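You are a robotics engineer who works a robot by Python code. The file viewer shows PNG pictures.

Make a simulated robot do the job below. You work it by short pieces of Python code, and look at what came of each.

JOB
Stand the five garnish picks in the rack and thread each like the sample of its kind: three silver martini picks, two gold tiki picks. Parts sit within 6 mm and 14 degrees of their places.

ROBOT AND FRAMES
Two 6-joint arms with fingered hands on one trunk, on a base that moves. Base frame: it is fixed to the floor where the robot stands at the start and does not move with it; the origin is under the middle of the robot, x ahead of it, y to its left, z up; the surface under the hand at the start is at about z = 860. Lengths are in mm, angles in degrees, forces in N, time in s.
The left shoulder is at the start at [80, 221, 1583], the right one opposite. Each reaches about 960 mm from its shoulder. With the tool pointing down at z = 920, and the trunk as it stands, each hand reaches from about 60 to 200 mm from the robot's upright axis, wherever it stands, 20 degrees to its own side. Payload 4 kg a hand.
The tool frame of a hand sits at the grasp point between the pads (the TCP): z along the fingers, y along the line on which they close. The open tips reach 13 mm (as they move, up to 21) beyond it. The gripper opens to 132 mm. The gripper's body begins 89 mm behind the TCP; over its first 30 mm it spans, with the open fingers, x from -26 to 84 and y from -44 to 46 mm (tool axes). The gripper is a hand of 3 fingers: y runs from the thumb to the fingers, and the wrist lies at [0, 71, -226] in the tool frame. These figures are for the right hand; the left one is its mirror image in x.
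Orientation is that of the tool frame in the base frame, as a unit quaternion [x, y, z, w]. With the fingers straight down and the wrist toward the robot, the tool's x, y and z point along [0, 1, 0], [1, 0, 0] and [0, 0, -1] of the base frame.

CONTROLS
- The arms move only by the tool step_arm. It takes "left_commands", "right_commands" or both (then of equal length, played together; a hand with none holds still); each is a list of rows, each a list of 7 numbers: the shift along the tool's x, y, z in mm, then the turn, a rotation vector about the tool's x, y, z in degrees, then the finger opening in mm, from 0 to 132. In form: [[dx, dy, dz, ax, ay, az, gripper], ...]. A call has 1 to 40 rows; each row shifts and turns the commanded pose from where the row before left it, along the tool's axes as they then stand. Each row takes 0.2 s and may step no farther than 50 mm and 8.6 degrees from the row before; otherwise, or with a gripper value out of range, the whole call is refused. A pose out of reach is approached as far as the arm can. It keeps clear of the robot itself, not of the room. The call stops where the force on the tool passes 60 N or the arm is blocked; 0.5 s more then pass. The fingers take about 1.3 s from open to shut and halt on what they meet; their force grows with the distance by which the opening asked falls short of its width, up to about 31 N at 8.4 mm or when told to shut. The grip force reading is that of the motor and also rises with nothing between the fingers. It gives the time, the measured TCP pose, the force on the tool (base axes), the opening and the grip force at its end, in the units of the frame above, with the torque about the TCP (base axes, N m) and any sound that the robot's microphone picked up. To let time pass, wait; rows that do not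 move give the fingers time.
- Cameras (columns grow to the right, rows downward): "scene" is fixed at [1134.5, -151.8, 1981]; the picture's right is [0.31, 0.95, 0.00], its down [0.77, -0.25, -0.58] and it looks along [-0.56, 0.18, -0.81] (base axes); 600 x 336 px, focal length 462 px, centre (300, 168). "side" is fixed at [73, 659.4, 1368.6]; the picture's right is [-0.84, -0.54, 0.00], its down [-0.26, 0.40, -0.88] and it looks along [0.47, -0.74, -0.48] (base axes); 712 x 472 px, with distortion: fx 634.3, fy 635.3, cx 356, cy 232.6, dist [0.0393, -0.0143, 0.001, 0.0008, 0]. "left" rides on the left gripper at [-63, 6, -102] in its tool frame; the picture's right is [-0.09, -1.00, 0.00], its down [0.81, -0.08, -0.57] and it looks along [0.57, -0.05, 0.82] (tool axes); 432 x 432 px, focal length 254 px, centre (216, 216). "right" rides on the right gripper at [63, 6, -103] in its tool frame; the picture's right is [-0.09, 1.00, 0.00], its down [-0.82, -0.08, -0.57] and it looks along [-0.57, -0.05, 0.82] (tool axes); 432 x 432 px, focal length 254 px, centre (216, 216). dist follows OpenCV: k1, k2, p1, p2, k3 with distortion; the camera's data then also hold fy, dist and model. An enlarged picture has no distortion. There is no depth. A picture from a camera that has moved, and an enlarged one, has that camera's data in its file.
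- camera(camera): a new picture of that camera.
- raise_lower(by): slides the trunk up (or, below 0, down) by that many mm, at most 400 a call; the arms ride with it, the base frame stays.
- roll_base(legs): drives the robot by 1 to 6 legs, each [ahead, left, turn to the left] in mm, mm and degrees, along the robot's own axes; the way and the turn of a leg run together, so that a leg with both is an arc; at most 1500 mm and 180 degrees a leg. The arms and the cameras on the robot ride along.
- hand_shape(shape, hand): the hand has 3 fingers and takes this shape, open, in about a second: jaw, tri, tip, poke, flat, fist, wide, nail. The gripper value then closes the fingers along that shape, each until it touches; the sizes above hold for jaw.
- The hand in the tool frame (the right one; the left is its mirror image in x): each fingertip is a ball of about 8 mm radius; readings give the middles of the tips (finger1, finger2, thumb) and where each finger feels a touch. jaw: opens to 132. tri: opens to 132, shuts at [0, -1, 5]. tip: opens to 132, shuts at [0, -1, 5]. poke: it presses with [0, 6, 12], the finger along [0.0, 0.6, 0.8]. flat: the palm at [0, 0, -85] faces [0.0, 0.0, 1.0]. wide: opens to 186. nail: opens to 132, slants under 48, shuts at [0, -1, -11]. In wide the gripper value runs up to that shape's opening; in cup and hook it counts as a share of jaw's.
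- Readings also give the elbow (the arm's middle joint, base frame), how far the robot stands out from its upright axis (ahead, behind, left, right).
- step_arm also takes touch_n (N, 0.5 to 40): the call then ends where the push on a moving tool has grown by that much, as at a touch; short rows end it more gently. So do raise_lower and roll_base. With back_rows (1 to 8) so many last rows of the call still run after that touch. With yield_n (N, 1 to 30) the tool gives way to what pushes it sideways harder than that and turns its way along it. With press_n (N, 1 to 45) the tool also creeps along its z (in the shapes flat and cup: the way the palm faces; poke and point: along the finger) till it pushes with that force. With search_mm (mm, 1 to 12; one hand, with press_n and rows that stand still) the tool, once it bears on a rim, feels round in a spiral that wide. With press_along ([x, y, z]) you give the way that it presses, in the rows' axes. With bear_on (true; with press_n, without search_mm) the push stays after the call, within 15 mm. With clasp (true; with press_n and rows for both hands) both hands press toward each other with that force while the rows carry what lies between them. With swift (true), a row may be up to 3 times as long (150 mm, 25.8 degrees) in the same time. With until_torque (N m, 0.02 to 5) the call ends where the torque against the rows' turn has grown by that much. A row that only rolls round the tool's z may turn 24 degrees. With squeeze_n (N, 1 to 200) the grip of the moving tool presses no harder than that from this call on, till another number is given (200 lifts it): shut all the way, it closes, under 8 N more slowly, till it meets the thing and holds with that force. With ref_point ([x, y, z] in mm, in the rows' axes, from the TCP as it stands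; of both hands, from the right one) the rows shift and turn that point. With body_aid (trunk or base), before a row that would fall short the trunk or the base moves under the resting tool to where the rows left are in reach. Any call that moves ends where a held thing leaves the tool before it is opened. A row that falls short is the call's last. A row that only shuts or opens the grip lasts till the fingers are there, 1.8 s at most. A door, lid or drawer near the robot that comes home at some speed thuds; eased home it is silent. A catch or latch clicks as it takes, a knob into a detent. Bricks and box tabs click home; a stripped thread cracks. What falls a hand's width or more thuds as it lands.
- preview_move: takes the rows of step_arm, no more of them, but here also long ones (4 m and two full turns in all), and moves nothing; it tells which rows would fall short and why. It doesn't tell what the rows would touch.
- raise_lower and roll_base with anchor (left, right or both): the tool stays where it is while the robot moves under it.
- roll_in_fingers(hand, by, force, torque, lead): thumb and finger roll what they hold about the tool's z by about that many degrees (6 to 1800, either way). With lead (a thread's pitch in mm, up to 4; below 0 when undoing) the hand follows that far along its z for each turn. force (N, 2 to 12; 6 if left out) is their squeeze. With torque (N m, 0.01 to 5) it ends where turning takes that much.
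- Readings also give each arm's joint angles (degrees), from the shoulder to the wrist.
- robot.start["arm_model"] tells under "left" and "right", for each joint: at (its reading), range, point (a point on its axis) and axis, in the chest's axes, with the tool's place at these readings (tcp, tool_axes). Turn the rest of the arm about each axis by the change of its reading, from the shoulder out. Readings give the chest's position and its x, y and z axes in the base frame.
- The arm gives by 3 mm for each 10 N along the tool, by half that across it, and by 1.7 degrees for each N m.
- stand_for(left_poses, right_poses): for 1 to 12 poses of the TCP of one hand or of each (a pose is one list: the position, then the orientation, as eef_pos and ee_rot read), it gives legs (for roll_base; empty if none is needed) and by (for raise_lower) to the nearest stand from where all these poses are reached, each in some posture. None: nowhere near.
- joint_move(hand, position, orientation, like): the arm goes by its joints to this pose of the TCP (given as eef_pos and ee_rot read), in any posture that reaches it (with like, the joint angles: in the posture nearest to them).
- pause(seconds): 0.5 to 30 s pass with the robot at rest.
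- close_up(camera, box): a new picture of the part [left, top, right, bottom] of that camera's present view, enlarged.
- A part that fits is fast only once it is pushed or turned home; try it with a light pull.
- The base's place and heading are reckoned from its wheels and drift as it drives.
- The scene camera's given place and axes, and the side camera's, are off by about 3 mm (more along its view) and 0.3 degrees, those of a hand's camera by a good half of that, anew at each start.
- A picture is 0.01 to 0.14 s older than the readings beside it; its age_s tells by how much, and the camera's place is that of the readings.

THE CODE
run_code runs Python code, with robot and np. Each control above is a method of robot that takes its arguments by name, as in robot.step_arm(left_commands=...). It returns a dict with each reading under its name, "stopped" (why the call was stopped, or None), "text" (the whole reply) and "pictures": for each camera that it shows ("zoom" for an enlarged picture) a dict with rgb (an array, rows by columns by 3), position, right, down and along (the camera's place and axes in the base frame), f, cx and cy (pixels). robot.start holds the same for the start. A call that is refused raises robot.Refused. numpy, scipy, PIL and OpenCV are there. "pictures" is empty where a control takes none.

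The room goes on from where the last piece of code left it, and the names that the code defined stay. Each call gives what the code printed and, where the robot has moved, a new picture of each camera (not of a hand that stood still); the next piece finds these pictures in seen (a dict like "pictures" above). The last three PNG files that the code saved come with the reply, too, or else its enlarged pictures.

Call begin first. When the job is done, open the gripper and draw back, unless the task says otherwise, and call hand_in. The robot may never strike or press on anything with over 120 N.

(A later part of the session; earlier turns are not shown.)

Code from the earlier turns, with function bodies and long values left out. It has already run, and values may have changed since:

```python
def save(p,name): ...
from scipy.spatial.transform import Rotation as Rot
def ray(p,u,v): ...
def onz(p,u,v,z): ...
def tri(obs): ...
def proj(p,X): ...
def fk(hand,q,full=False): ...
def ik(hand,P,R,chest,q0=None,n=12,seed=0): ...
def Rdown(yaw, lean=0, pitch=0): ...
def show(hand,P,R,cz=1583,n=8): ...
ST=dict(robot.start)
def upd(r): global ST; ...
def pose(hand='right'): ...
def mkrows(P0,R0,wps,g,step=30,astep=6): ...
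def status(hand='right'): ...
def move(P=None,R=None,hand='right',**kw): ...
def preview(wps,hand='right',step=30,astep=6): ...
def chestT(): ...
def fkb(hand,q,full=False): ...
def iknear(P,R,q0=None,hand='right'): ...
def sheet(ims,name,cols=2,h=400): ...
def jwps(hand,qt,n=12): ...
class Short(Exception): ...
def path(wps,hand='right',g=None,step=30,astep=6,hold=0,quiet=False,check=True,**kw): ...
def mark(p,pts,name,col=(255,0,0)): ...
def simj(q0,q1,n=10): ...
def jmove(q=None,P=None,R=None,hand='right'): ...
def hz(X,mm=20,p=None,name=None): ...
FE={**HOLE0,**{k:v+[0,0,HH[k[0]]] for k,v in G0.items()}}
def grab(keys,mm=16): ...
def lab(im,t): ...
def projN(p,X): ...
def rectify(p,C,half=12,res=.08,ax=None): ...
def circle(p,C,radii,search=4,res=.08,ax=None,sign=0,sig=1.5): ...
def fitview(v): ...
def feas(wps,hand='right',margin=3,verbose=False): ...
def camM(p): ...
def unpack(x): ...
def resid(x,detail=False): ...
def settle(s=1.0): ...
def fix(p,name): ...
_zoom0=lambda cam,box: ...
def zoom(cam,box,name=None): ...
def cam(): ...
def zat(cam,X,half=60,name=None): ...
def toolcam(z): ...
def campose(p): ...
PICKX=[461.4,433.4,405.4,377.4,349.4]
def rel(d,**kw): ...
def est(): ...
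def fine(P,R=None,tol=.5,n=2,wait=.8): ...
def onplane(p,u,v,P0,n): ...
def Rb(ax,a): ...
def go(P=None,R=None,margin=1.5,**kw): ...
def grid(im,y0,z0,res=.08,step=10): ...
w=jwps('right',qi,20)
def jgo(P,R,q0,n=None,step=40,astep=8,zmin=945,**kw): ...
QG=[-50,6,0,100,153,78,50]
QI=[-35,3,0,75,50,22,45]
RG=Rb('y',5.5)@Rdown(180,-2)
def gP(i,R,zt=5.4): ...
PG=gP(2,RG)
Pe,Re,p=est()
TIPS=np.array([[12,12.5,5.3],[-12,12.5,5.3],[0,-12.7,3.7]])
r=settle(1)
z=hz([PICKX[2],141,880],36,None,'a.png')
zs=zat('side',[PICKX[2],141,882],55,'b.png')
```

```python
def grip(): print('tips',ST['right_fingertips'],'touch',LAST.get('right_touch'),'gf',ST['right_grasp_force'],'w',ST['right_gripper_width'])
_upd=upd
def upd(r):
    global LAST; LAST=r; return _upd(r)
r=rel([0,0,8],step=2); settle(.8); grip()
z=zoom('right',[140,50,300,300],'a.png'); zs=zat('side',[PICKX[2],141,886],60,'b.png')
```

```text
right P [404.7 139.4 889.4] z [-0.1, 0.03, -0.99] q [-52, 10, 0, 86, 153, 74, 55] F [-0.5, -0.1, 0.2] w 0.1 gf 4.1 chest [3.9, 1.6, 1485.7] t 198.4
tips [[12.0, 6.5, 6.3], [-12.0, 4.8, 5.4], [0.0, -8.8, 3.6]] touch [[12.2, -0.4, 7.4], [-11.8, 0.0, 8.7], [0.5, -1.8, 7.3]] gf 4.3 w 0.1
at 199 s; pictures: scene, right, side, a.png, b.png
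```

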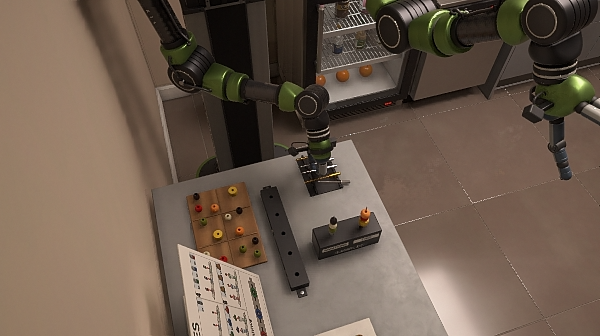

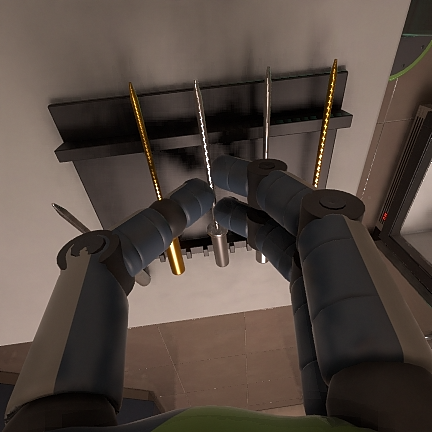

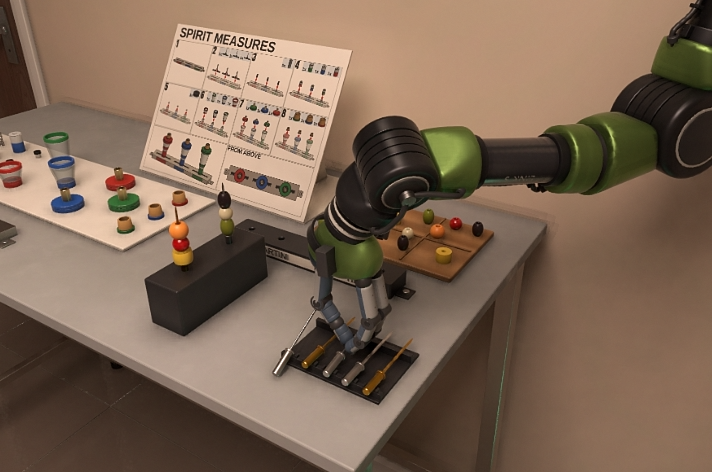

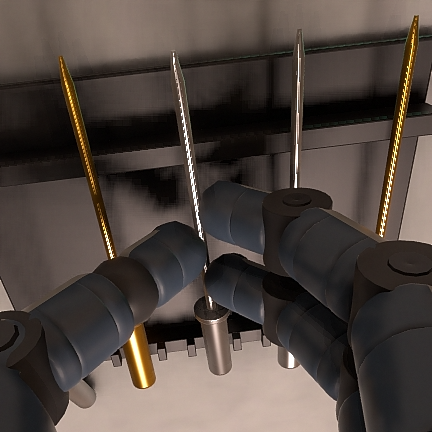

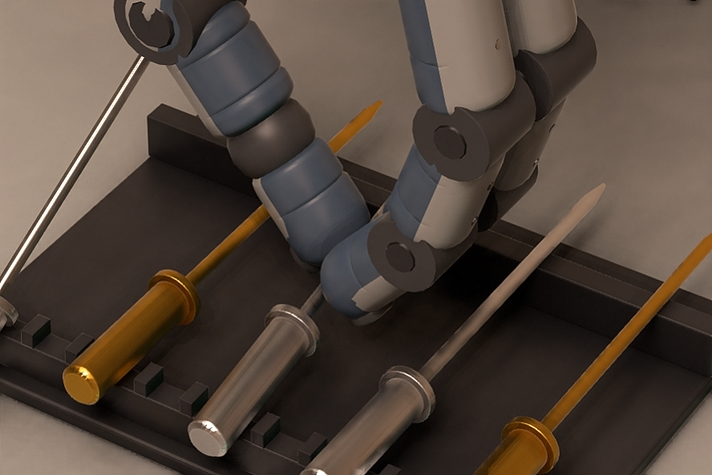

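```python
ims=[]
for i in range(4):
    settle(1); grip(); ims.append(zat('side',[PICKX[2],160,882],40)['rgb'])
sheet(ims,'a.png')
```

```text
tips [[11.9, 3.3, 4.5], [-11.7, 3.9, 4.4], [0.5, -6.1, 2.9]] touch None gf 3.6 w 0.1
tips [[11.9, 3.3, 4.5], [-11.7, 3.9, 4.4], [0.5, -6.1, 2.9]] touch None gf 4.1 w 0.1
tips [[11.9, 3.3, 4.5], [-11.7, 3.9, 4.4], [0.5, -6.1, 2.9]] touch None gf 4.4 w 0.1
tips [[11.9, 3.3, 4.5], [-11.7, 3.9, 4.4], [0.5, -6.1, 2.9]] touch None gf 3.8 w 0.1
at 203 s; pictures: scene, side, a.png
```

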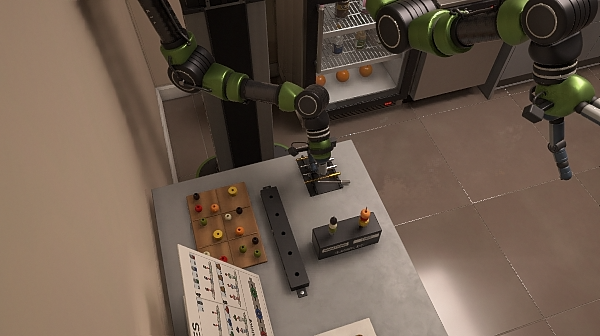

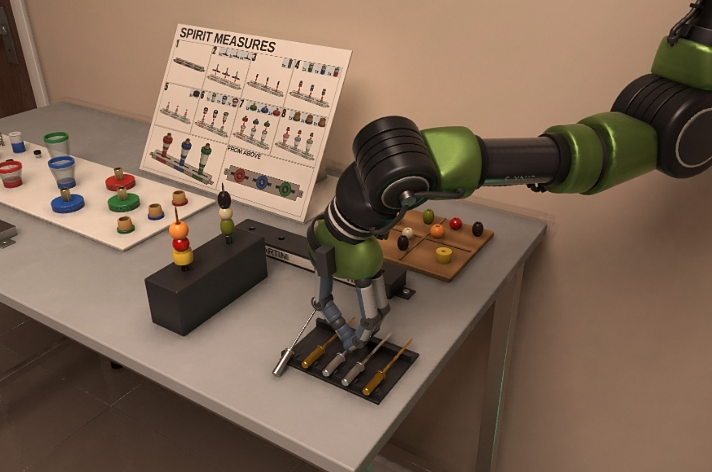

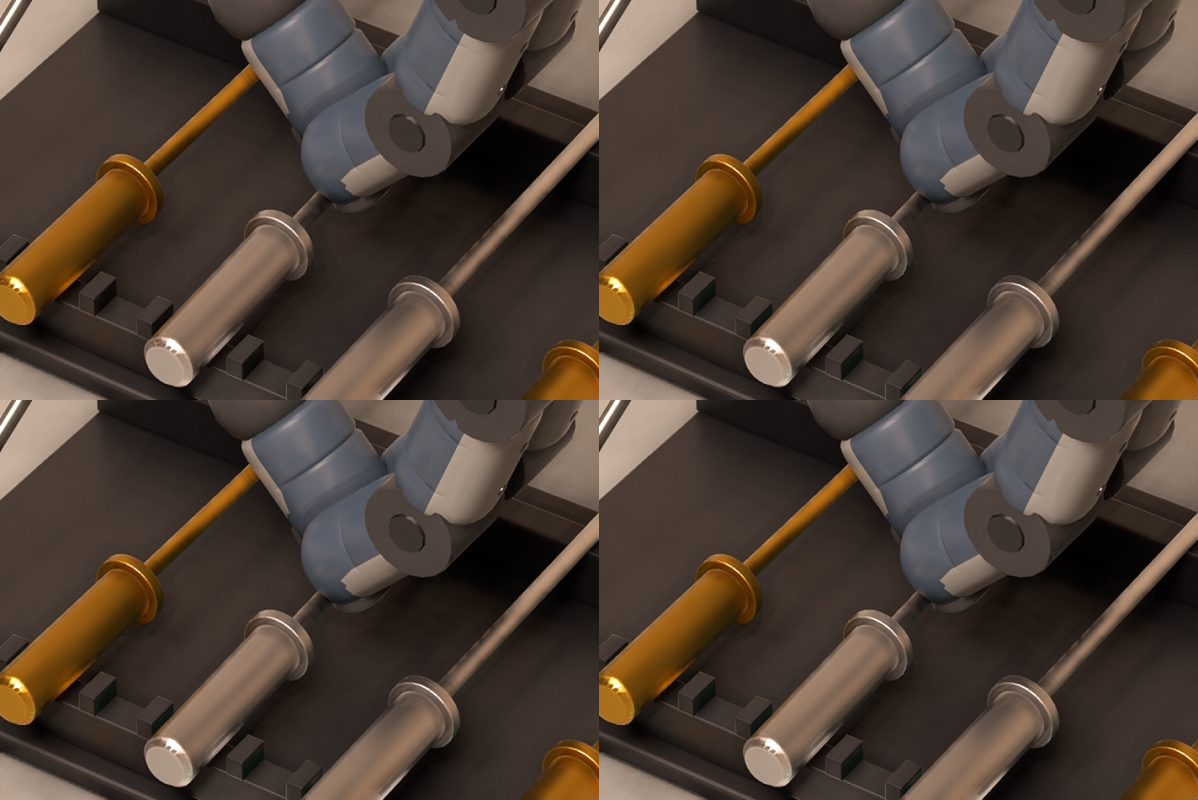

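```python
move(g=9,quiet=True); rel([0,0,60],step=10,quiet=True)
upd(robot.hand_shape(shape='nail',hand='right')); move(g=12,quiet=True)
RG=Rb('y',9)@Rdown(180,0)
go(pose()[0]+[0,-20,0],RG); settle()
p=cam(); zt=hz([407,145,876],72,p,'a.png'); zs=zat('side',[407,145,876],80,'b.png'); zc=zat('scene',[407,145,876],50,'c.png')
```

```text
right P [406.5 117.7 951.9] z [-0.16, 0.0, -0.99] q [-50, 11, 0, 96, 157, 86, 47] F [-0.3, -0.6, -0.5] w 11.7 gf 0.1 chest [5.0, 2.2, 1485.0] t 210.0
at 211 s; pictures: scene, right, side, a.png, b.png, c.png
```

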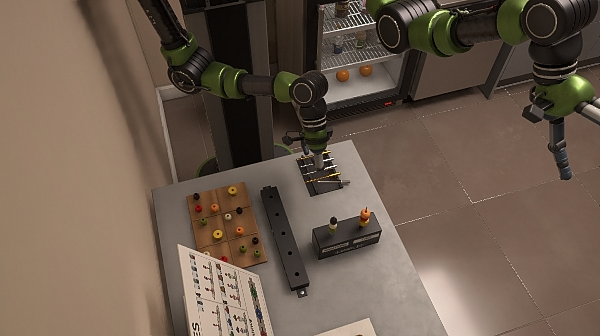

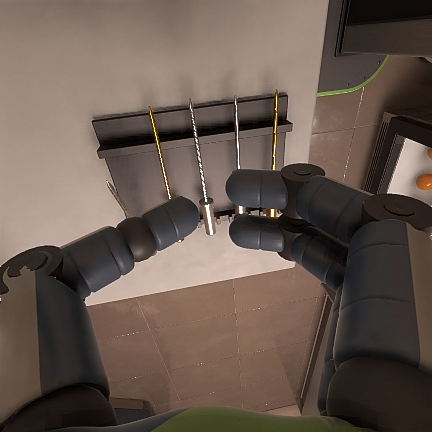

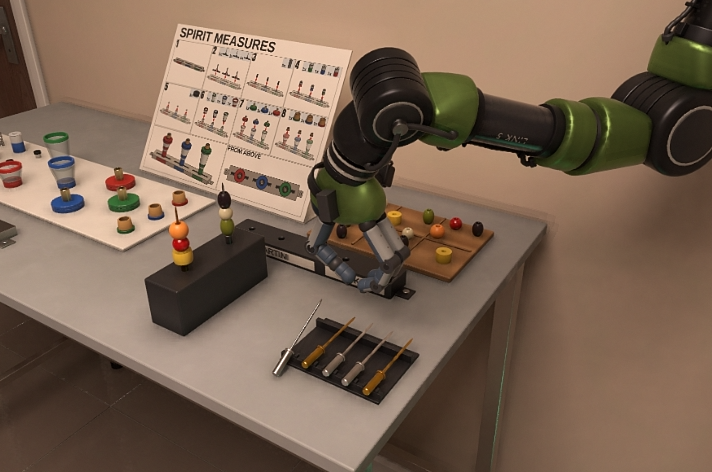

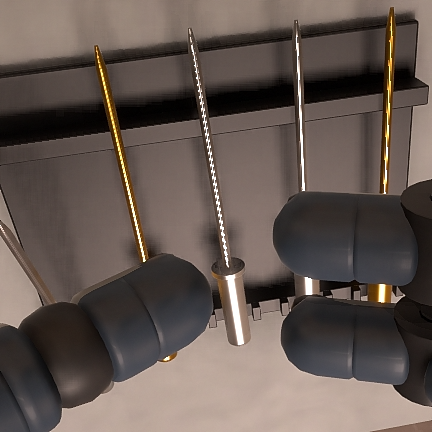

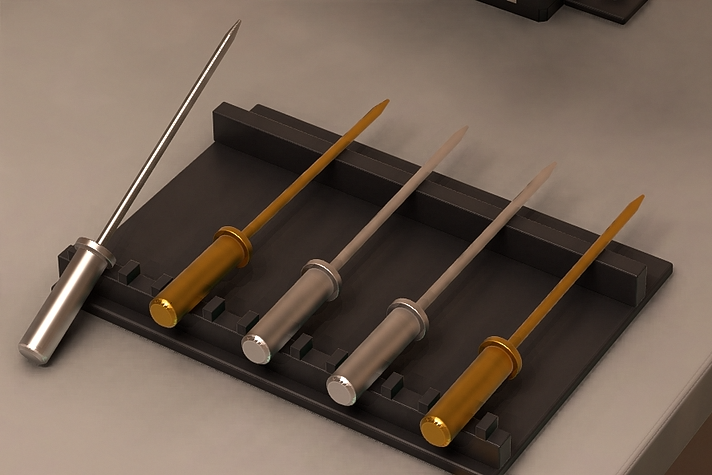

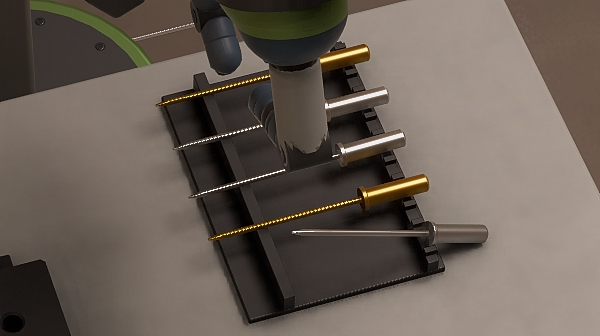

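```python
T=onz(zs,467,125,877.4); B=onz(zs,255,349,877.4); print(T,B, onz(zt,190,28,877.4), onz(zt,228,267,877.4))
def grasp_pose(T,B,s,roll,zt_,lean=0):
    ex=(T-B)/np.linalg.norm(T-B); ey=np.cross([0,0,-1.],ex); ey/=np.linalg.norm(ey); ez=np.cross(ex,ey)
    R=np.array([ex,ey,ez]).T@Rb('x',-roll)@Rb('y',lean)
    return B+ex*s-R@np.array([0,0,zt_]),R
PG,RG=grasp_pose(T,B,58.5,9,-6.3); print(PG,np.round(RG,2).tolist())
go(PG+[0,0,40],RG,step=15,g=9); go(PG+[0,0,13],RG,step=8)
Pe,Re,p=fine(PG+[0,0,13],RG); print(Pe,PG)
r=rel(PG-Pe,step=3,touch_n=3); settle()
Pe,Re,p=est(); print(Pe,pose()[0]); grip()
z=hz(PG+[0,0,8],36,p)
TIPN=np.array([[12,12.7,-10.3],[-12,12.7,-10.3],[0,-13.2,-12.1]])
pl=[B+(T-B)*f for f in (.3,.52,.7)]
mark(z,pl+[Pe+Re@t for t in TIPN],'a.png')
zs_=zat('side',[PICKX[2],141,882],45); mark(zs_,pl+[Pe+Re@t for t in TIPN],'b.png')
```

```text
[407.5  86.1 877.4] [404.6 198.  877.4] [407.1  86.5 877.4] [405.4 164.7 877.4]
[405.1 139.5 871.2] [[0.03, -0.99, -0.16], [-1.0, -0.03, -0.0], [0.0, 0.16, -0.99]]
right P [406.  140.5 909.2] z [-0.15, -0.01, -0.99] q [-52, 12, 0, 87, 156, 79, 51] F [0.6, -0.6, -0.2] w 8.2 gf 0.1 chest [4.4, 2.8, 1484.5] t 212.4
right P [403.3 141.5 884.4] z [-0.16, 0.0, -0.99] q [-51, 12, 0, 84, 156, 75, 52] F [-0.1, 0.3, 0.0] w 8.2 gf 0.1 chest [4.3, 2.6, 1484.5] t 213.9
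[404.4 138.3 884.2] [405.1 139.5 871.2]
right P [404.6 141.6 870.6] z [-0.16, -0.01, -0.99] q [-52, 12, 0, 80, 155, 73, 53] F [0.7, -0.1, -0.7] w 8.1 gf 0.0 chest [4.3, 2.6, 1484.5] t 219.3
[404.6 141.2 870.6] [404.4 141.6 870.5]
tips [[12.1, 12.9, -10.1], [-11.6, 13.2, -10.1], [-0.5, -12.5, -11.7]] touch [None, None, [-0.8, -28.0, -12.3]] gf 0.1 w 8.1
at 220 s; pictures: scene, right, side, a.png, b.png
```

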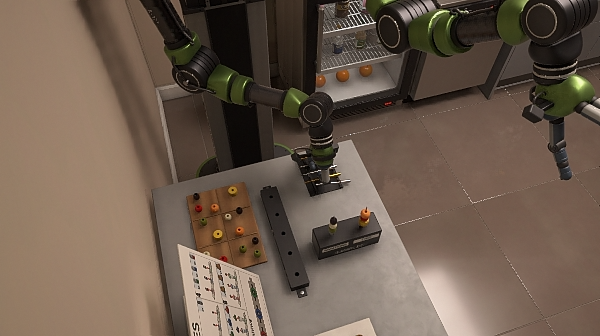

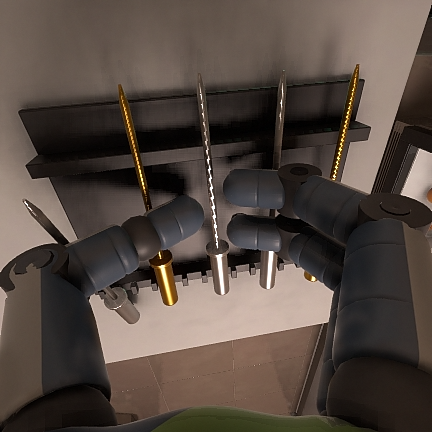

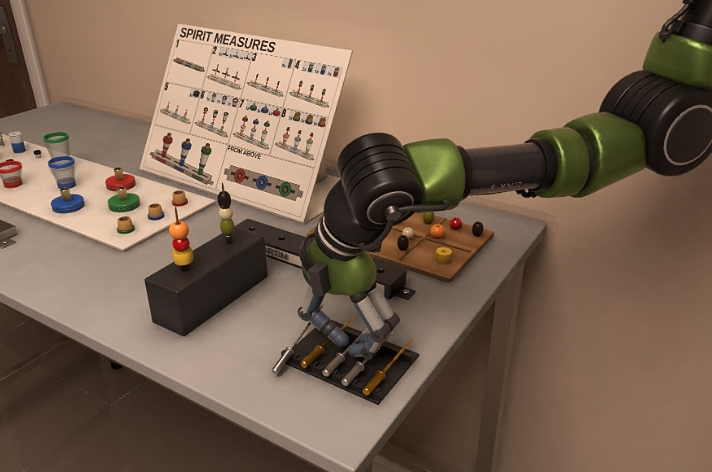

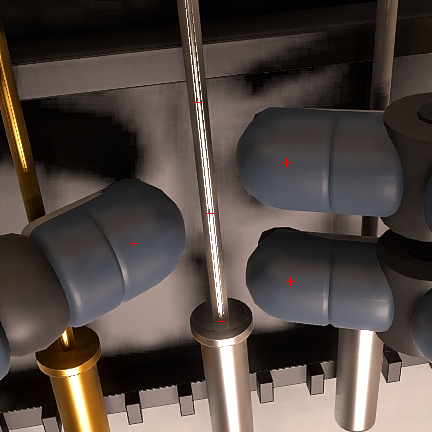

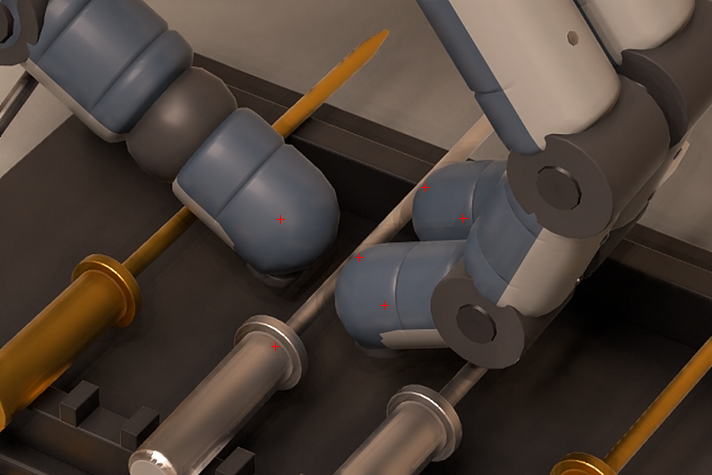

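```python
r=rel([0.3,-1,0.5],quiet=True); settle(.6); print(est()[0]); grip()
r=move(g=0,squeeze_n=5); grip()
for i in range(2): settle(1); grip()
z=hz(PG+[0,0,8],36,None,'a.png'); zs_=zat('side',[PICKX[2],141,882],45,'b.png')
```

```text
[404.6 138.7 871.6]
tips [[12.1, 12.9, -10.1], [-11.6, 13.2, -10.1], [0.2, -13.0, -12.7]] touch None gf 0.1 w 8.1
right P [405.8 139.  871. ] z [-0.16, -0.01, -0.99] q [-51, 12, 0, 81, 156, 73, 52] F [-1.2, 0.0, 1.7] w 0.2 gf 5.4 chest [4.1, 2.5, 1484.5] t 223.1
tips [[11.8, 5.9, -10.6], [-12.7, 6.3, -11.1], [-0.9, -6.0, -12.7]] touch [[12.2, 0.5, -5.1], [-9.3, -0.1, -5.9], [0.1, -1.4, -7.3]] gf 5.4 w 0.2
tips [[11.8, 5.9, -10.6], [-12.7, 6.3, -11.1], [-0.9, -6.0, -12.7]] touch [[13.2, -0.4, -5.8], [-9.2, 0.3, -6.0], [0.5, -1.0, -6.9]] gf 5.3 w 0.2
tips [[11.8, 5.9, -10.6], [-12.7, 6.3, -11.1], [-0.9, -6.0, -12.7]] touch [[12.0, 0.4, -5.2], [-10.2, -0.3, -6.0], [0.2, -1.4, -6.9]] gf 4.5 w 0.2
at 225 s; pictures: scene, right, side, a.png, b.png
```

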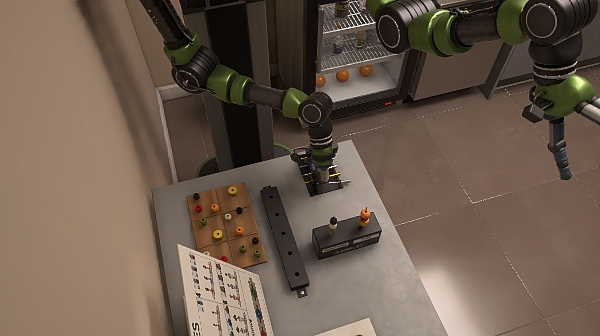

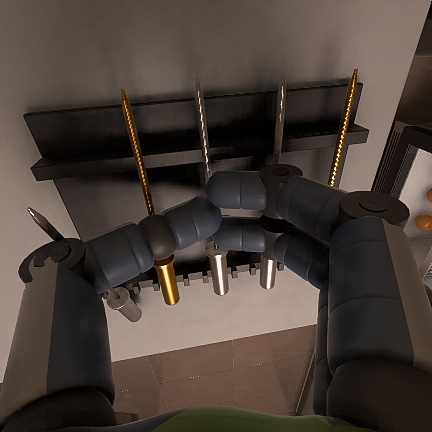

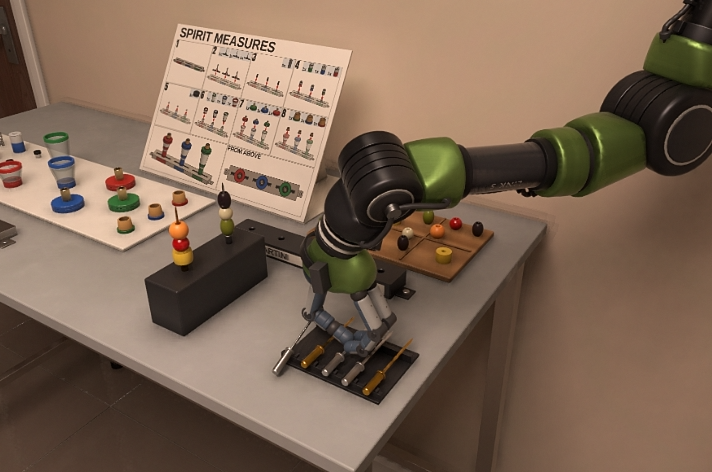

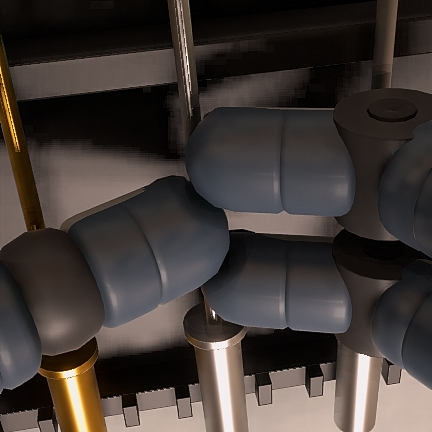

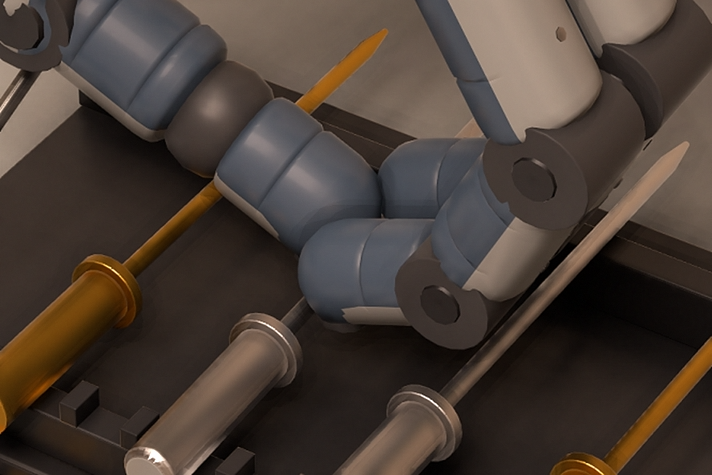

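```python
r=rel([0,0,6],step=2); grip(); ims=[]
for i in range(4):
    settle(1); grip(); ims.append(zat('side',[PICKX[2],150,882],50)['rgb'])
sheet(ims,'a.png')
```

```text
right P [405.9 139.5 877.1] z [-0.16, -0.01, -0.99] q [-51, 12, 0, 82, 156, 74, 52] F [0.1, 0.1, -0.4] w 0.2 gf 5.2 chest [4.3, 2.5, 1484.5] t 226.1
tips [[11.8, 5.9, -10.6], [-12.7, 6.3, -11.1], [-0.9, -6.0, -12.7]] touch [[10.3, 0.2, -4.9], [-12.1, 0.5, -4.6], [0.0, -0.2, -7.4]] gf 5.2 w 0.2
tips [[11.8, 5.9, -10.6], [-12.7, 6.3, -11.1], [-0.9, -6.0, -12.7]] touch [[9.8, -0.3, -4.4], [-11.5, -0.7, -5.6], [-0.3, -1.4, -7.3]] gf 5.2 w 0.2
tips [[11.8, 5.9, -10.6], [-12.7, 6.3, -11.1], [-0.9, -6.0, -12.7]] touch [[10.3, -0.3, -4.7], [-12.3, -0.2, -5.2], [0.2, -0.6, -7.5]] gf 5.1 w 0.2
tips [[11.8, 5.9, -10.6], [-12.7, 6.3, -11.1], [-0.9, -6.0, -12.7]] touch [[10.1, 0.5, -5.2], [-12.0, 0.1, -5.3], [-0.2, -1.3, -6.6]] gf 5.1 w 0.2
tips [[11.8, 5.9, -10.6], [-12.7, 6.3, -11.1], [-0.9, -6.0, -12.7]] touch [[9.5, -0.1, -5.9], [-12.7, 0.3, -4.3], [0.1, -0.5, -6.6]] gf 5.1 w 0.2
at 230 s; pictures: scene, right, side, a.png
```

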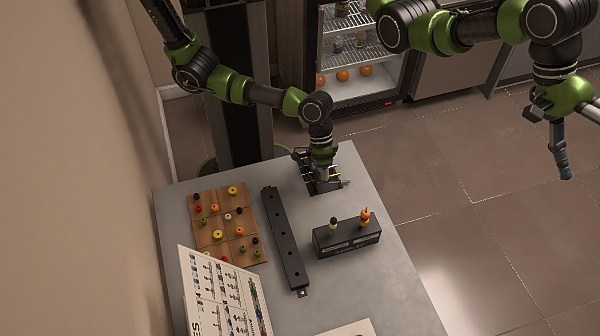

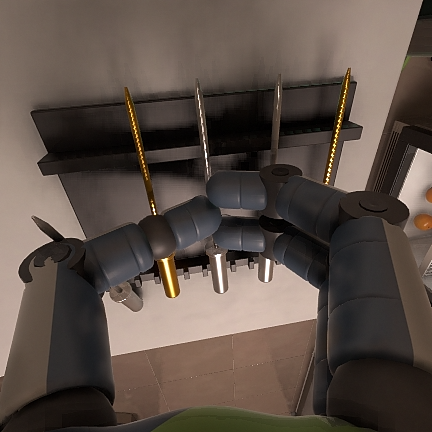

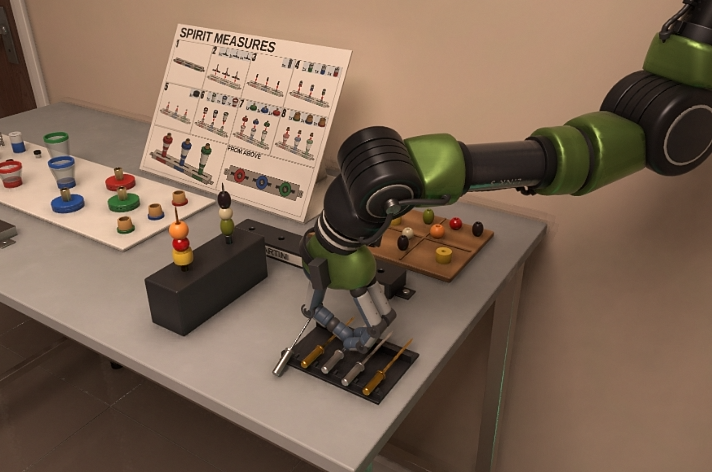

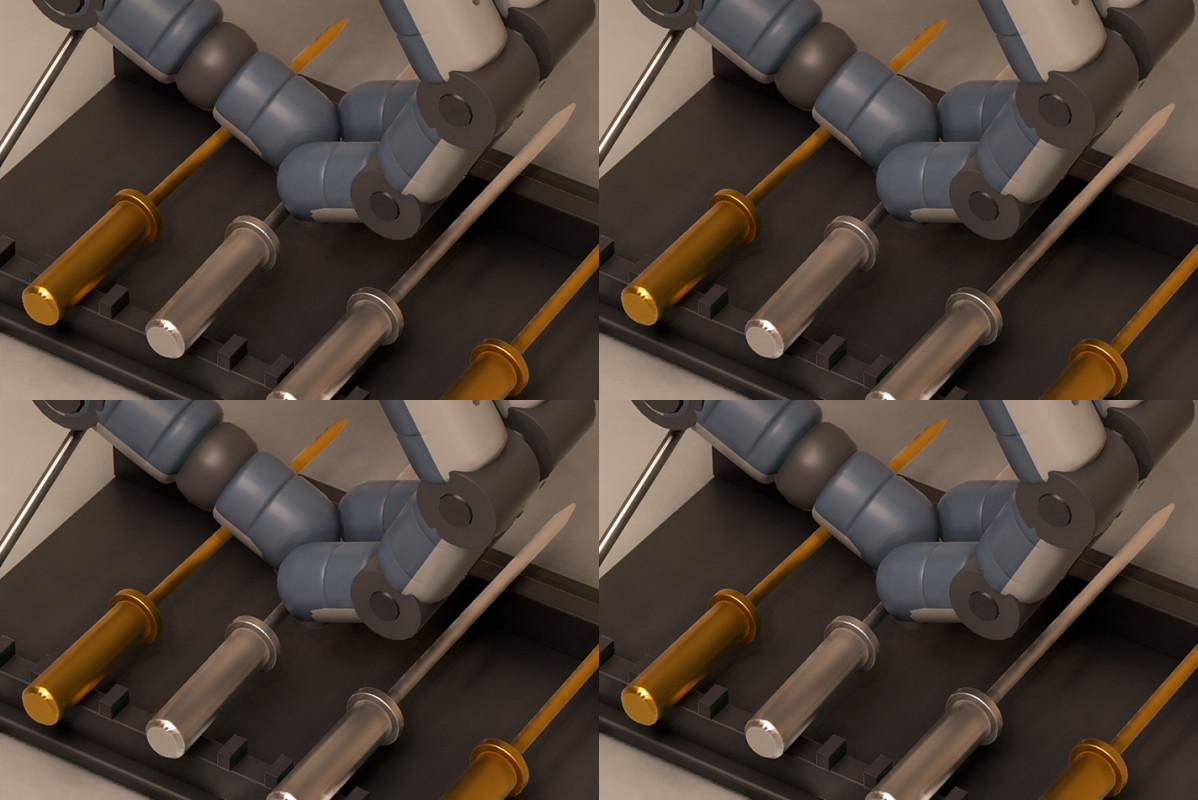

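```python
ims=[zoom('right',[130,60,310,310])['rgb']]
rel([0,0,40],step=6,quiet=True); rel([10,-20,60],step=12); grip()
qi=iknear([570,-15,1035],Rdown(-112,90),QI)
w=jwps('right',qi,24); print(min(p[2] for p,_ in w))
path(w[:10],step=20,astep=4); grip(); ims.append(zoom('right',[130,60,310,310])['rgb'])
settle(2); grip(); ims.append(zoom('right',[130,60,310,310])['rgb'])
sheet(ims,'a.png',cols=3,h=432)
```

```text
right P [416.3 118.8 976.5] z [-0.16, -0.01, -0.99] q [-49, 12, 0, 98, 158, 88, 43] F [0.2, 0.7, -0.3] w 0.2 gf 5.0 chest [4.4, 2.4, 1484.5] t 233.6
tips [[11.8, 5.9, -10.6], [-12.7, 6.3, -11.1], [-0.9, -6.0, -12.7]] touch [[10.3, 0.5, -4.7], [-11.8, 0.1, -5.2], [-0.2, -0.7, -6.8]] gf 5.0 w 0.2
962.6531038490248
right P [532.8   5.1 973.9] z [0.42, -0.4, -0.81] q [-46, 5, 0, 95, 124, 62, 31] F [-0.4, -0.4, 0.2] w 0.2 gf 5.2 chest [4.3, 2.1, 1484.5] t 238.0
tips [[12.0, 4.1, -10.9], [-11.6, 4.4, -11.3], [-0.2, -4.0, -13.4]] touch [[7.9, -2.2, -5.3], None, None] gf 5.2 w 0.2
tips [[12.0, 4.1, -10.9], [-11.6, 4.4, -11.3], [-0.2, -4.0, -13.4]] touch [[8.8, -1.3, -4.1], None, None] gf 5.0 w 0.2
at 240 s; pictures: scene, right, side, a.png
```

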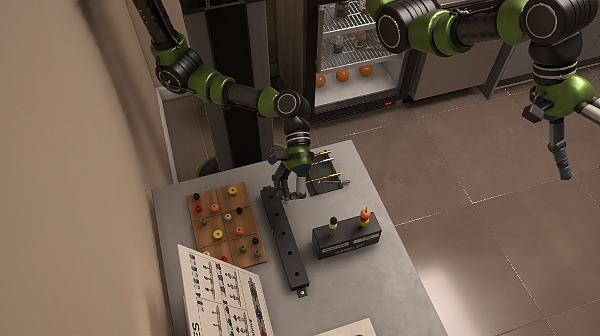

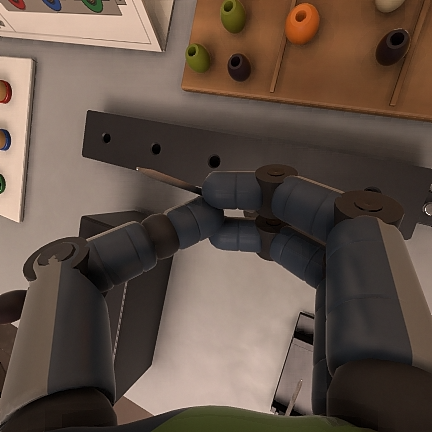

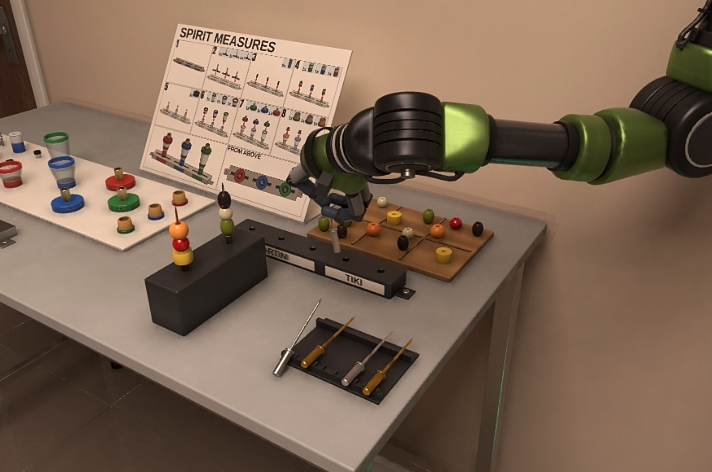

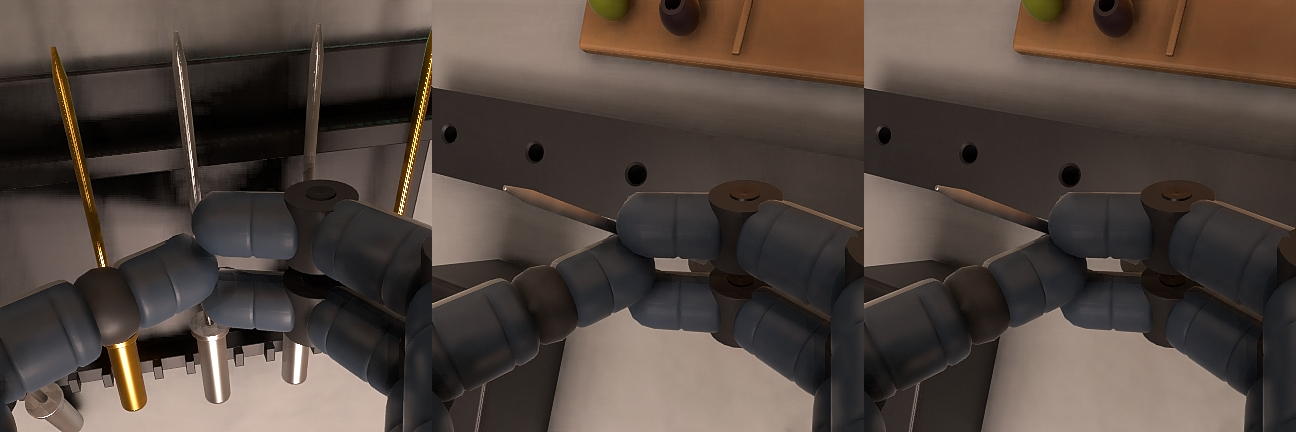

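```python
Pe,Re,p=est()
zs=zat('side',Pe+[0,0,-10],60,'a.png'); zc=zat('scene',Pe+[0,0,-5],40,'b.png'); z=zoom('right',[125,130,275,280],'c.png')
```

```text
at 240 s; pictures: a.png, b.png, c.png
```

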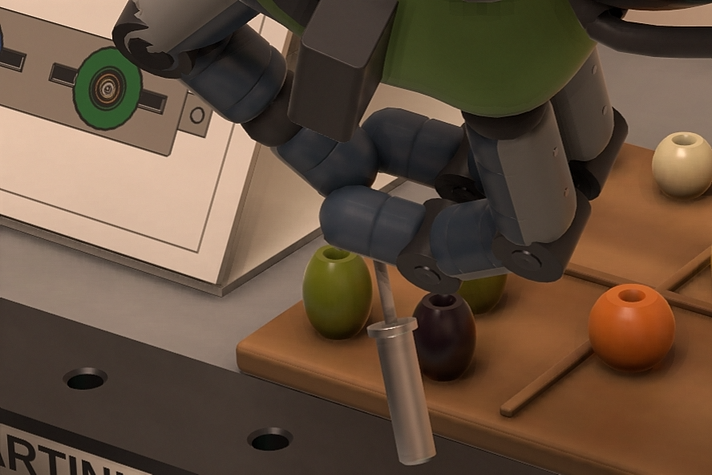

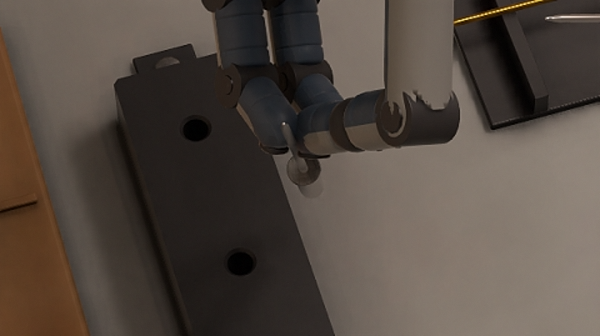

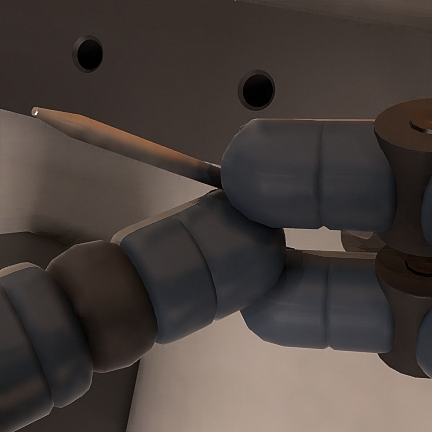

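```python
T,e1=tri([(z,35,112),(zc,283,122)]); C,e2=tri([(zs,391,323),(zc,304,169)]); B,e3=tri([(zs,418,457),(zc,311,186)])
print(T,e1,C,e2,B,e3); d=(T-B)/np.linalg.norm(T-B); print(np.round(d,3).tolist(),np.linalg.norm(T-B),np.linalg.norm(T-C))
print('tool',Re.T@(T-Pe),Re.T@(C-Pe),Re.T@(B-Pe), np.round(Re.T@d,3).tolist()); print(Pe,np.round(Re,2).tolist())
```

```text
[ 544.6   -5.3 1019.7] [1.0354491304546134, 1.0354491304546072] [520.5   8.5 946.3] [0.01650803007263563, 0.016508030072557335] [509.8  13.7 915.4] [0.055877551524168435, 0.055877551524199855]
[0.312, -0.17, 0.935] 111.58279473618204 78.43216628054012
tool [ 32.1 -22.1 -28.5] [-18.2  19.5  15. ] [-38.9  37.6  33.4] [0.637, -0.535, -0.555]
[533.5   4.5 973.7] [[0.11, -0.9, 0.43], [-0.87, -0.3, -0.4], [0.49, -0.33, -0.81]]
at 240 s; pictures: none, as the robot has not moved
```

```python
def align(d,R,head=None):
    ax=np.cross(d,[0,0,1.]); a=np.arctan2(np.linalg.norm(ax),d[2]); R1=Rot.from_rotvec(ax/np.linalg.norm(ax)*a).as_matrix()@R
    h=np.degrees(np.arctan2(R1[1,2],R1[0,2]))
    return R1 if head is None else Rb('z',head-h)@R1
Bt=Re.T@(B-Pe); dt=Re.T@d
for hd in (None,-30,-20,-10):
    R1=align(d,Re,hd); print(hd,np.round(R1[:,2],2).tolist(),[iknear(np.array([x,-15.6,zz])-R1@Bt,R1) for x,zz in ((530,905),(695.7,905),(695.7,868))])
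R1=align(d,Re,-25)
P1=np.array([540,-5,905])-R1@Bt
go(P1,R1,step=8,astep=2); settle(.8); grip()
Pe,Re,p=est()
zs=zat('side',Pe+Re@Bt+[0,0,50],65,'a.png'); zc=zat('scene',Pe+Re@Bt+[0,0,50],40,'b.png'); z=zoom('right',[125,130,275,280],'c.png')
```

```text
None [0.65, -0.52, -0.56] [array([-49.3,   2.3,   0. ,  84.7,  93.7,  58.5,  51. ]), array([-35.2,  24. ,   0. ,  55.1,  85.6,  44.5,  61.1]), array([-35.2,  27.5,   0. ,  42.9,  76.9,  45.8,  73.3])]
-30 [0.72, -0.42, -0.56] [array([-47.5,  -2.6,   0. ,  90.1,  94.1,  47.9,  49.4]), array([-33. ,  18.5,   0. ,  63.4,  86.3,  33.4,  57.9]), array([-33. ,  21. ,   0. ,  53.3,  75. ,  34.6,  71.5])]
-20 [0.78, -0.28, -0.56] [array([-44.1,  -7.5,   0. ,  95. ,  94.8,  34.5,  47.8]), array([-29.7,  13.9,   0. ,  70. ,  86.9,  20. ,  55.3]), array([-29.7,  15.8,   0. ,  60.9,  68.4,  21.6,  75.1])]
-10 [0.82, -0.14, -0.56] [array([-39.1, -11.4,   0. ,  98.7,  96.4,  19.6,  45.2]), array([-25.5,  10.7,   0. ,  74.3,  87. ,   5.9,  53.8]), array([-25.5,  12.4,   0. ,  65.6,  39.3,   9.3, 101.9])]
right P [545.2  -2.5 968. ] z [0.76, -0.35, -0.55] q [-46, -3, 0, 91, 94, 42, 49] F [0.9, -0.4, 0.0] w 0.2 gf 4.8 chest [3.8, 1.4, 1485.2] t 243.1
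tips [[11.8, 3.3, -11.1], [-11.6, 4.4, -11.3], [-0.2, -4.0, -13.4]] touch [[7.1, -1.4, -5.1], None, None] gf 4.9 w 0.2
at 244 s; pictures: scene, right, side, a.png, b.png, c.png
```

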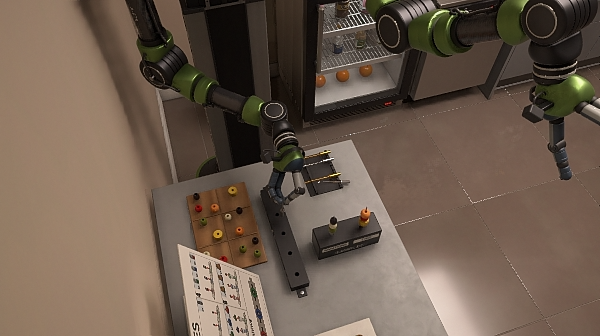

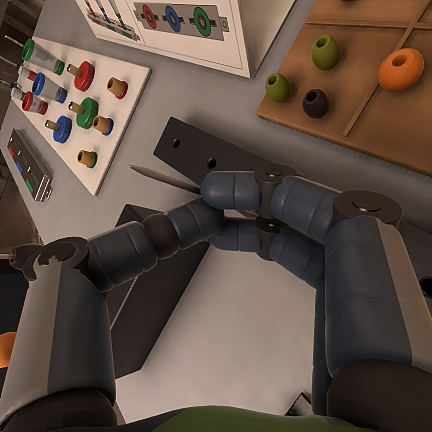

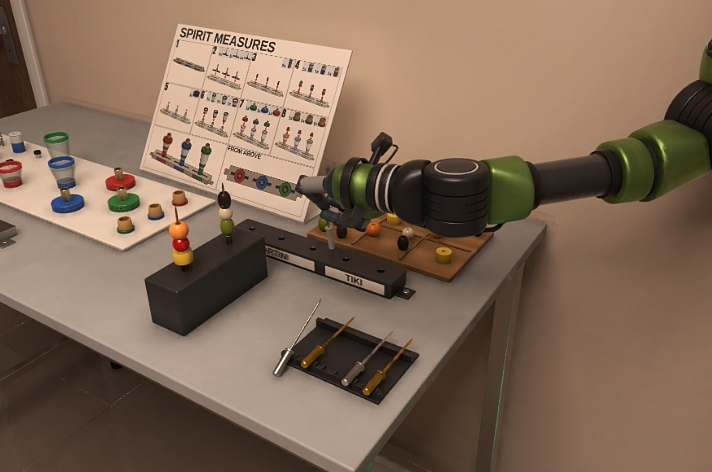

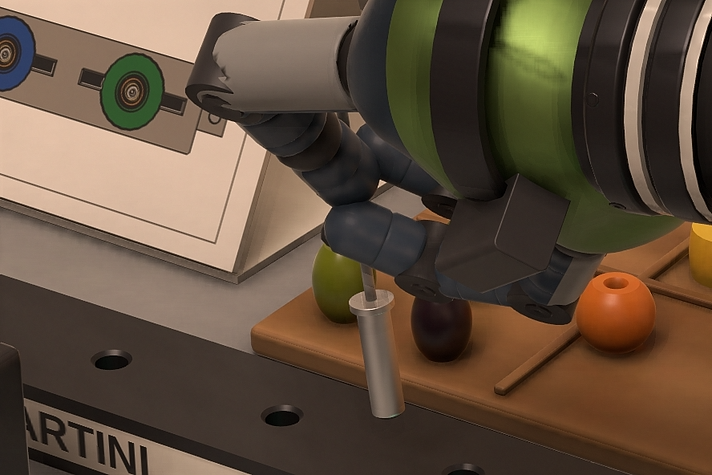

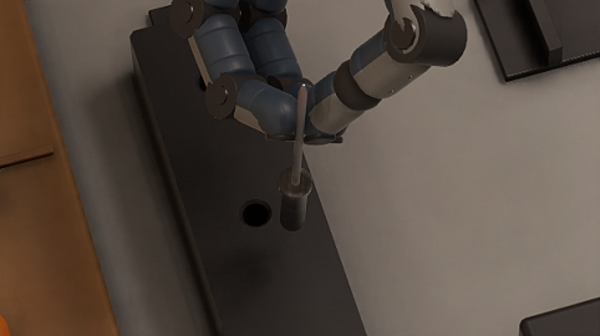

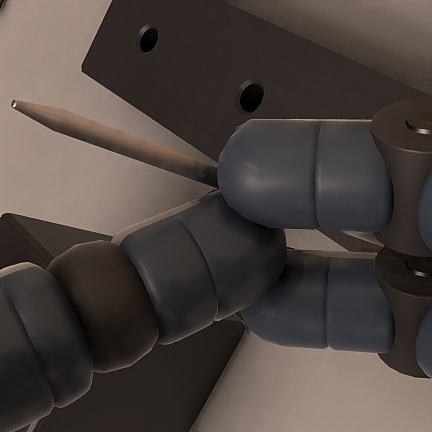

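```python
def meas(Tobs,Cobs,Bobs):
    global T,C,B,d,Bt,dt
    C,e2=tri(Cobs); B,e3=tri(Bobs)
    if Tobs: T,e1=tri(Tobs)
    else: T=B+(C-B)*111.6/33.2; e1=[]
    d=(T-B)/np.linalg.norm(T-B); Bt=Re.T@(B-Pe); dt=Re.T@d
    print('T',T,'C',C,'B',B,'err',np.round(e1+e2+e3,1).tolist(),'len %.1f %.1f'%(np.linalg.norm(T-B),np.linalg.norm(C-B)),'d',np.round(d,3).tolist(),'tilt %.1f'%np.degrees(np.arccos(d[2])),'Bt',Bt,np.round(dt,3).tolist())
meas([(z,13,103),(zc,303,84)],[(zs,371,299),(zc,296,180)],[(zs,388,410),(zc,292,220)])
R1=align(d,Re,-22)
go(np.array([600,-15.6,900])-R1@Bt,R1,step=8,astep=2)
go(np.array([695.7,-15.6,893])-R1@Bt,R1,step=10); settle(.8); grip()
def look(X):
    global Pe,Re,p,zs,zc,z
    Pe,Re,p=est()
    zs=zat('side',X,60,'a.png'); zc=zat('scene',X,40,'b.png'); z=zoom('right',[115,120,275,280],'c.png')
look([695.7,-15.6,935])
```

```text
T [ 546.7   -4.1 1015.8] C [536.8  -4.8 938.4] B [533.1  -6.2 905.1] err [0.9, 0.9, 0.1, 0.1, 0.1, 0.1] len 111.5 33.6 d [0.122, 0.018, 0.992] tilt 7.1 Bt [-38.7  43.6  26.9] [0.629, -0.625, -0.463]
right P [602.3 -12.4 964.2] z [0.82, -0.34, -0.46] q [-40, 2, 0, 80, 74, 37, 68] F [-0.3, 0.2, 0.0] w 0.2 gf 4.8 chest [4.2, 1.6, 1485.2] t 245.9
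right P [701.8 -13.5 957.2] z [0.82, -0.33, -0.46] q [-32, 16, 0, 61, 60, 31, 83] F [0.8, 0.0, -0.3] w 0.2 gf 5.6 chest [6.1, 1.4, 1485.3] t 249.1
tips [[11.8, 3.3, -11.1], [-11.6, 4.4, -11.3], [-0.2, -4.0, -13.4]] touch [[7.3, -2.0, -5.8], None, None] gf 4.6 w 0.2
at 250 s; pictures: scene, right, side, a.png, b.png, c.png
```

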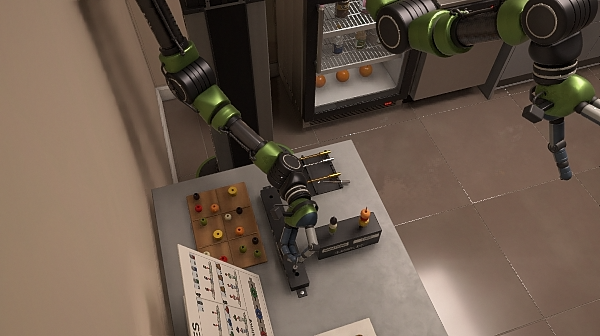

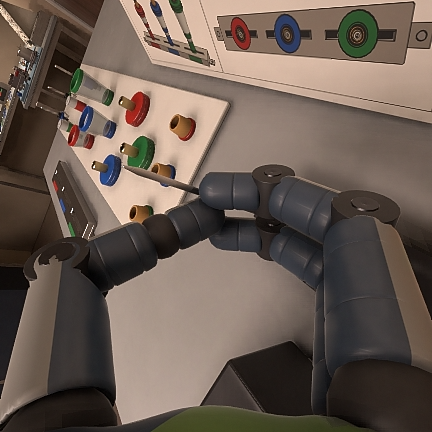

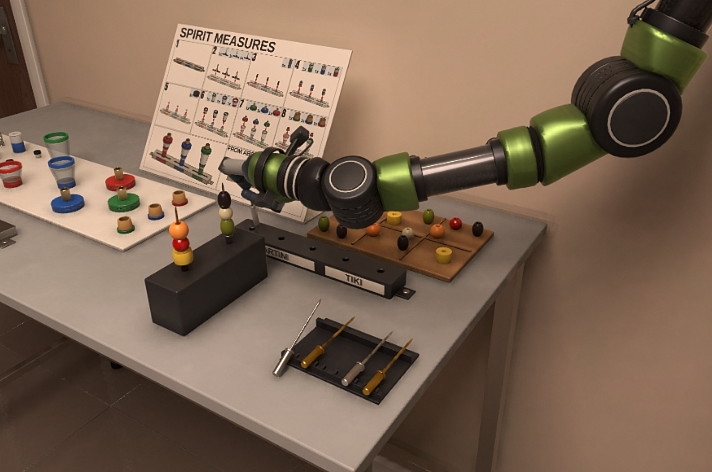

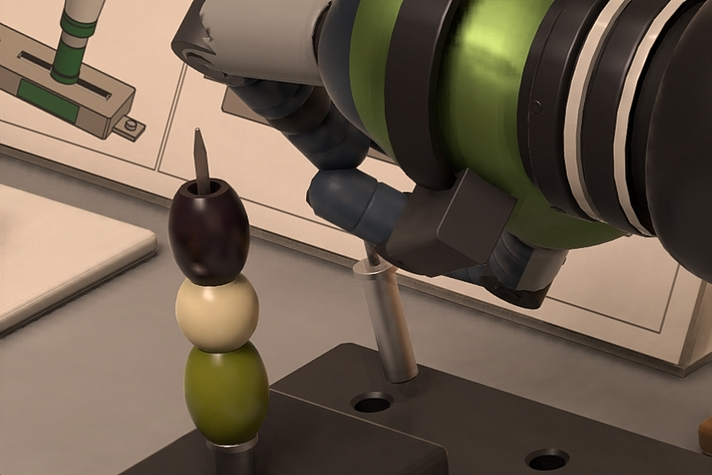

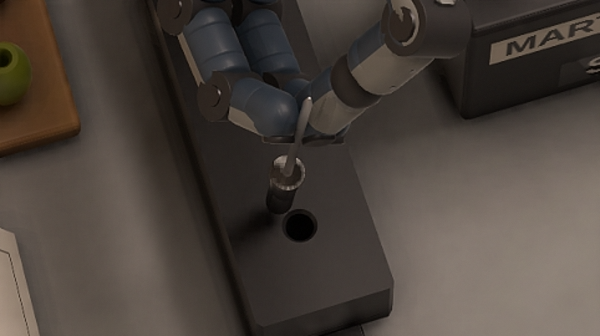

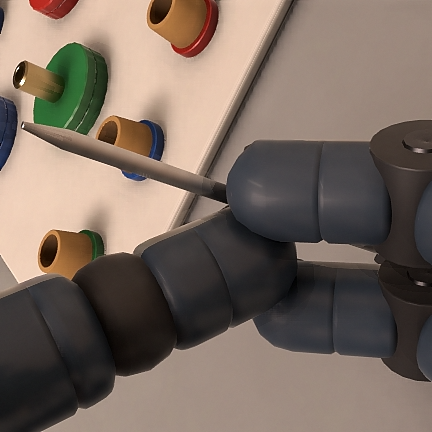

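```python
meas([(z,23,125),(zc,310,97)],[(zs,373,265),(zc,288,171)],[(zs,402,374),(zc,279,203)])
H=FE['h4']
rel(H+[0,0,3]-B,step=3); settle(1); grip()
look(H+[0,0,40])
```

```text
T [ 703.9  -15.3 1003. ] C [693.2 -18.5 926.6] B [689.1 -20.9 893.7] err [0.7, 0.7, 0.3, 0.3, 0.1, 0.1] len 110.5 33.3 d [0.134, 0.051, 0.99] tilt 8.2 Bt [-35.1  50.5  21.2] [0.585, -0.724, -0.365]
right P [709.4  -8.8 953.3] z [0.82, -0.33, -0.46] q [-32, 18, 0, 58, 58, 32, 86] F [-0.7, -0.4, -0.8] w 0.2 gf 5.1 chest [6.2, 1.5, 1485.3] t 251.2
tips [[11.8, 3.3, -11.1], [-11.6, 4.4, -11.3], [-0.2, -4.0, -13.4]] touch [[6.7, -1.9, -3.9], None, None] gf 4.5 w 0.2
at 252 s; pictures: scene, right, side, a.png, b.png, c.png
```

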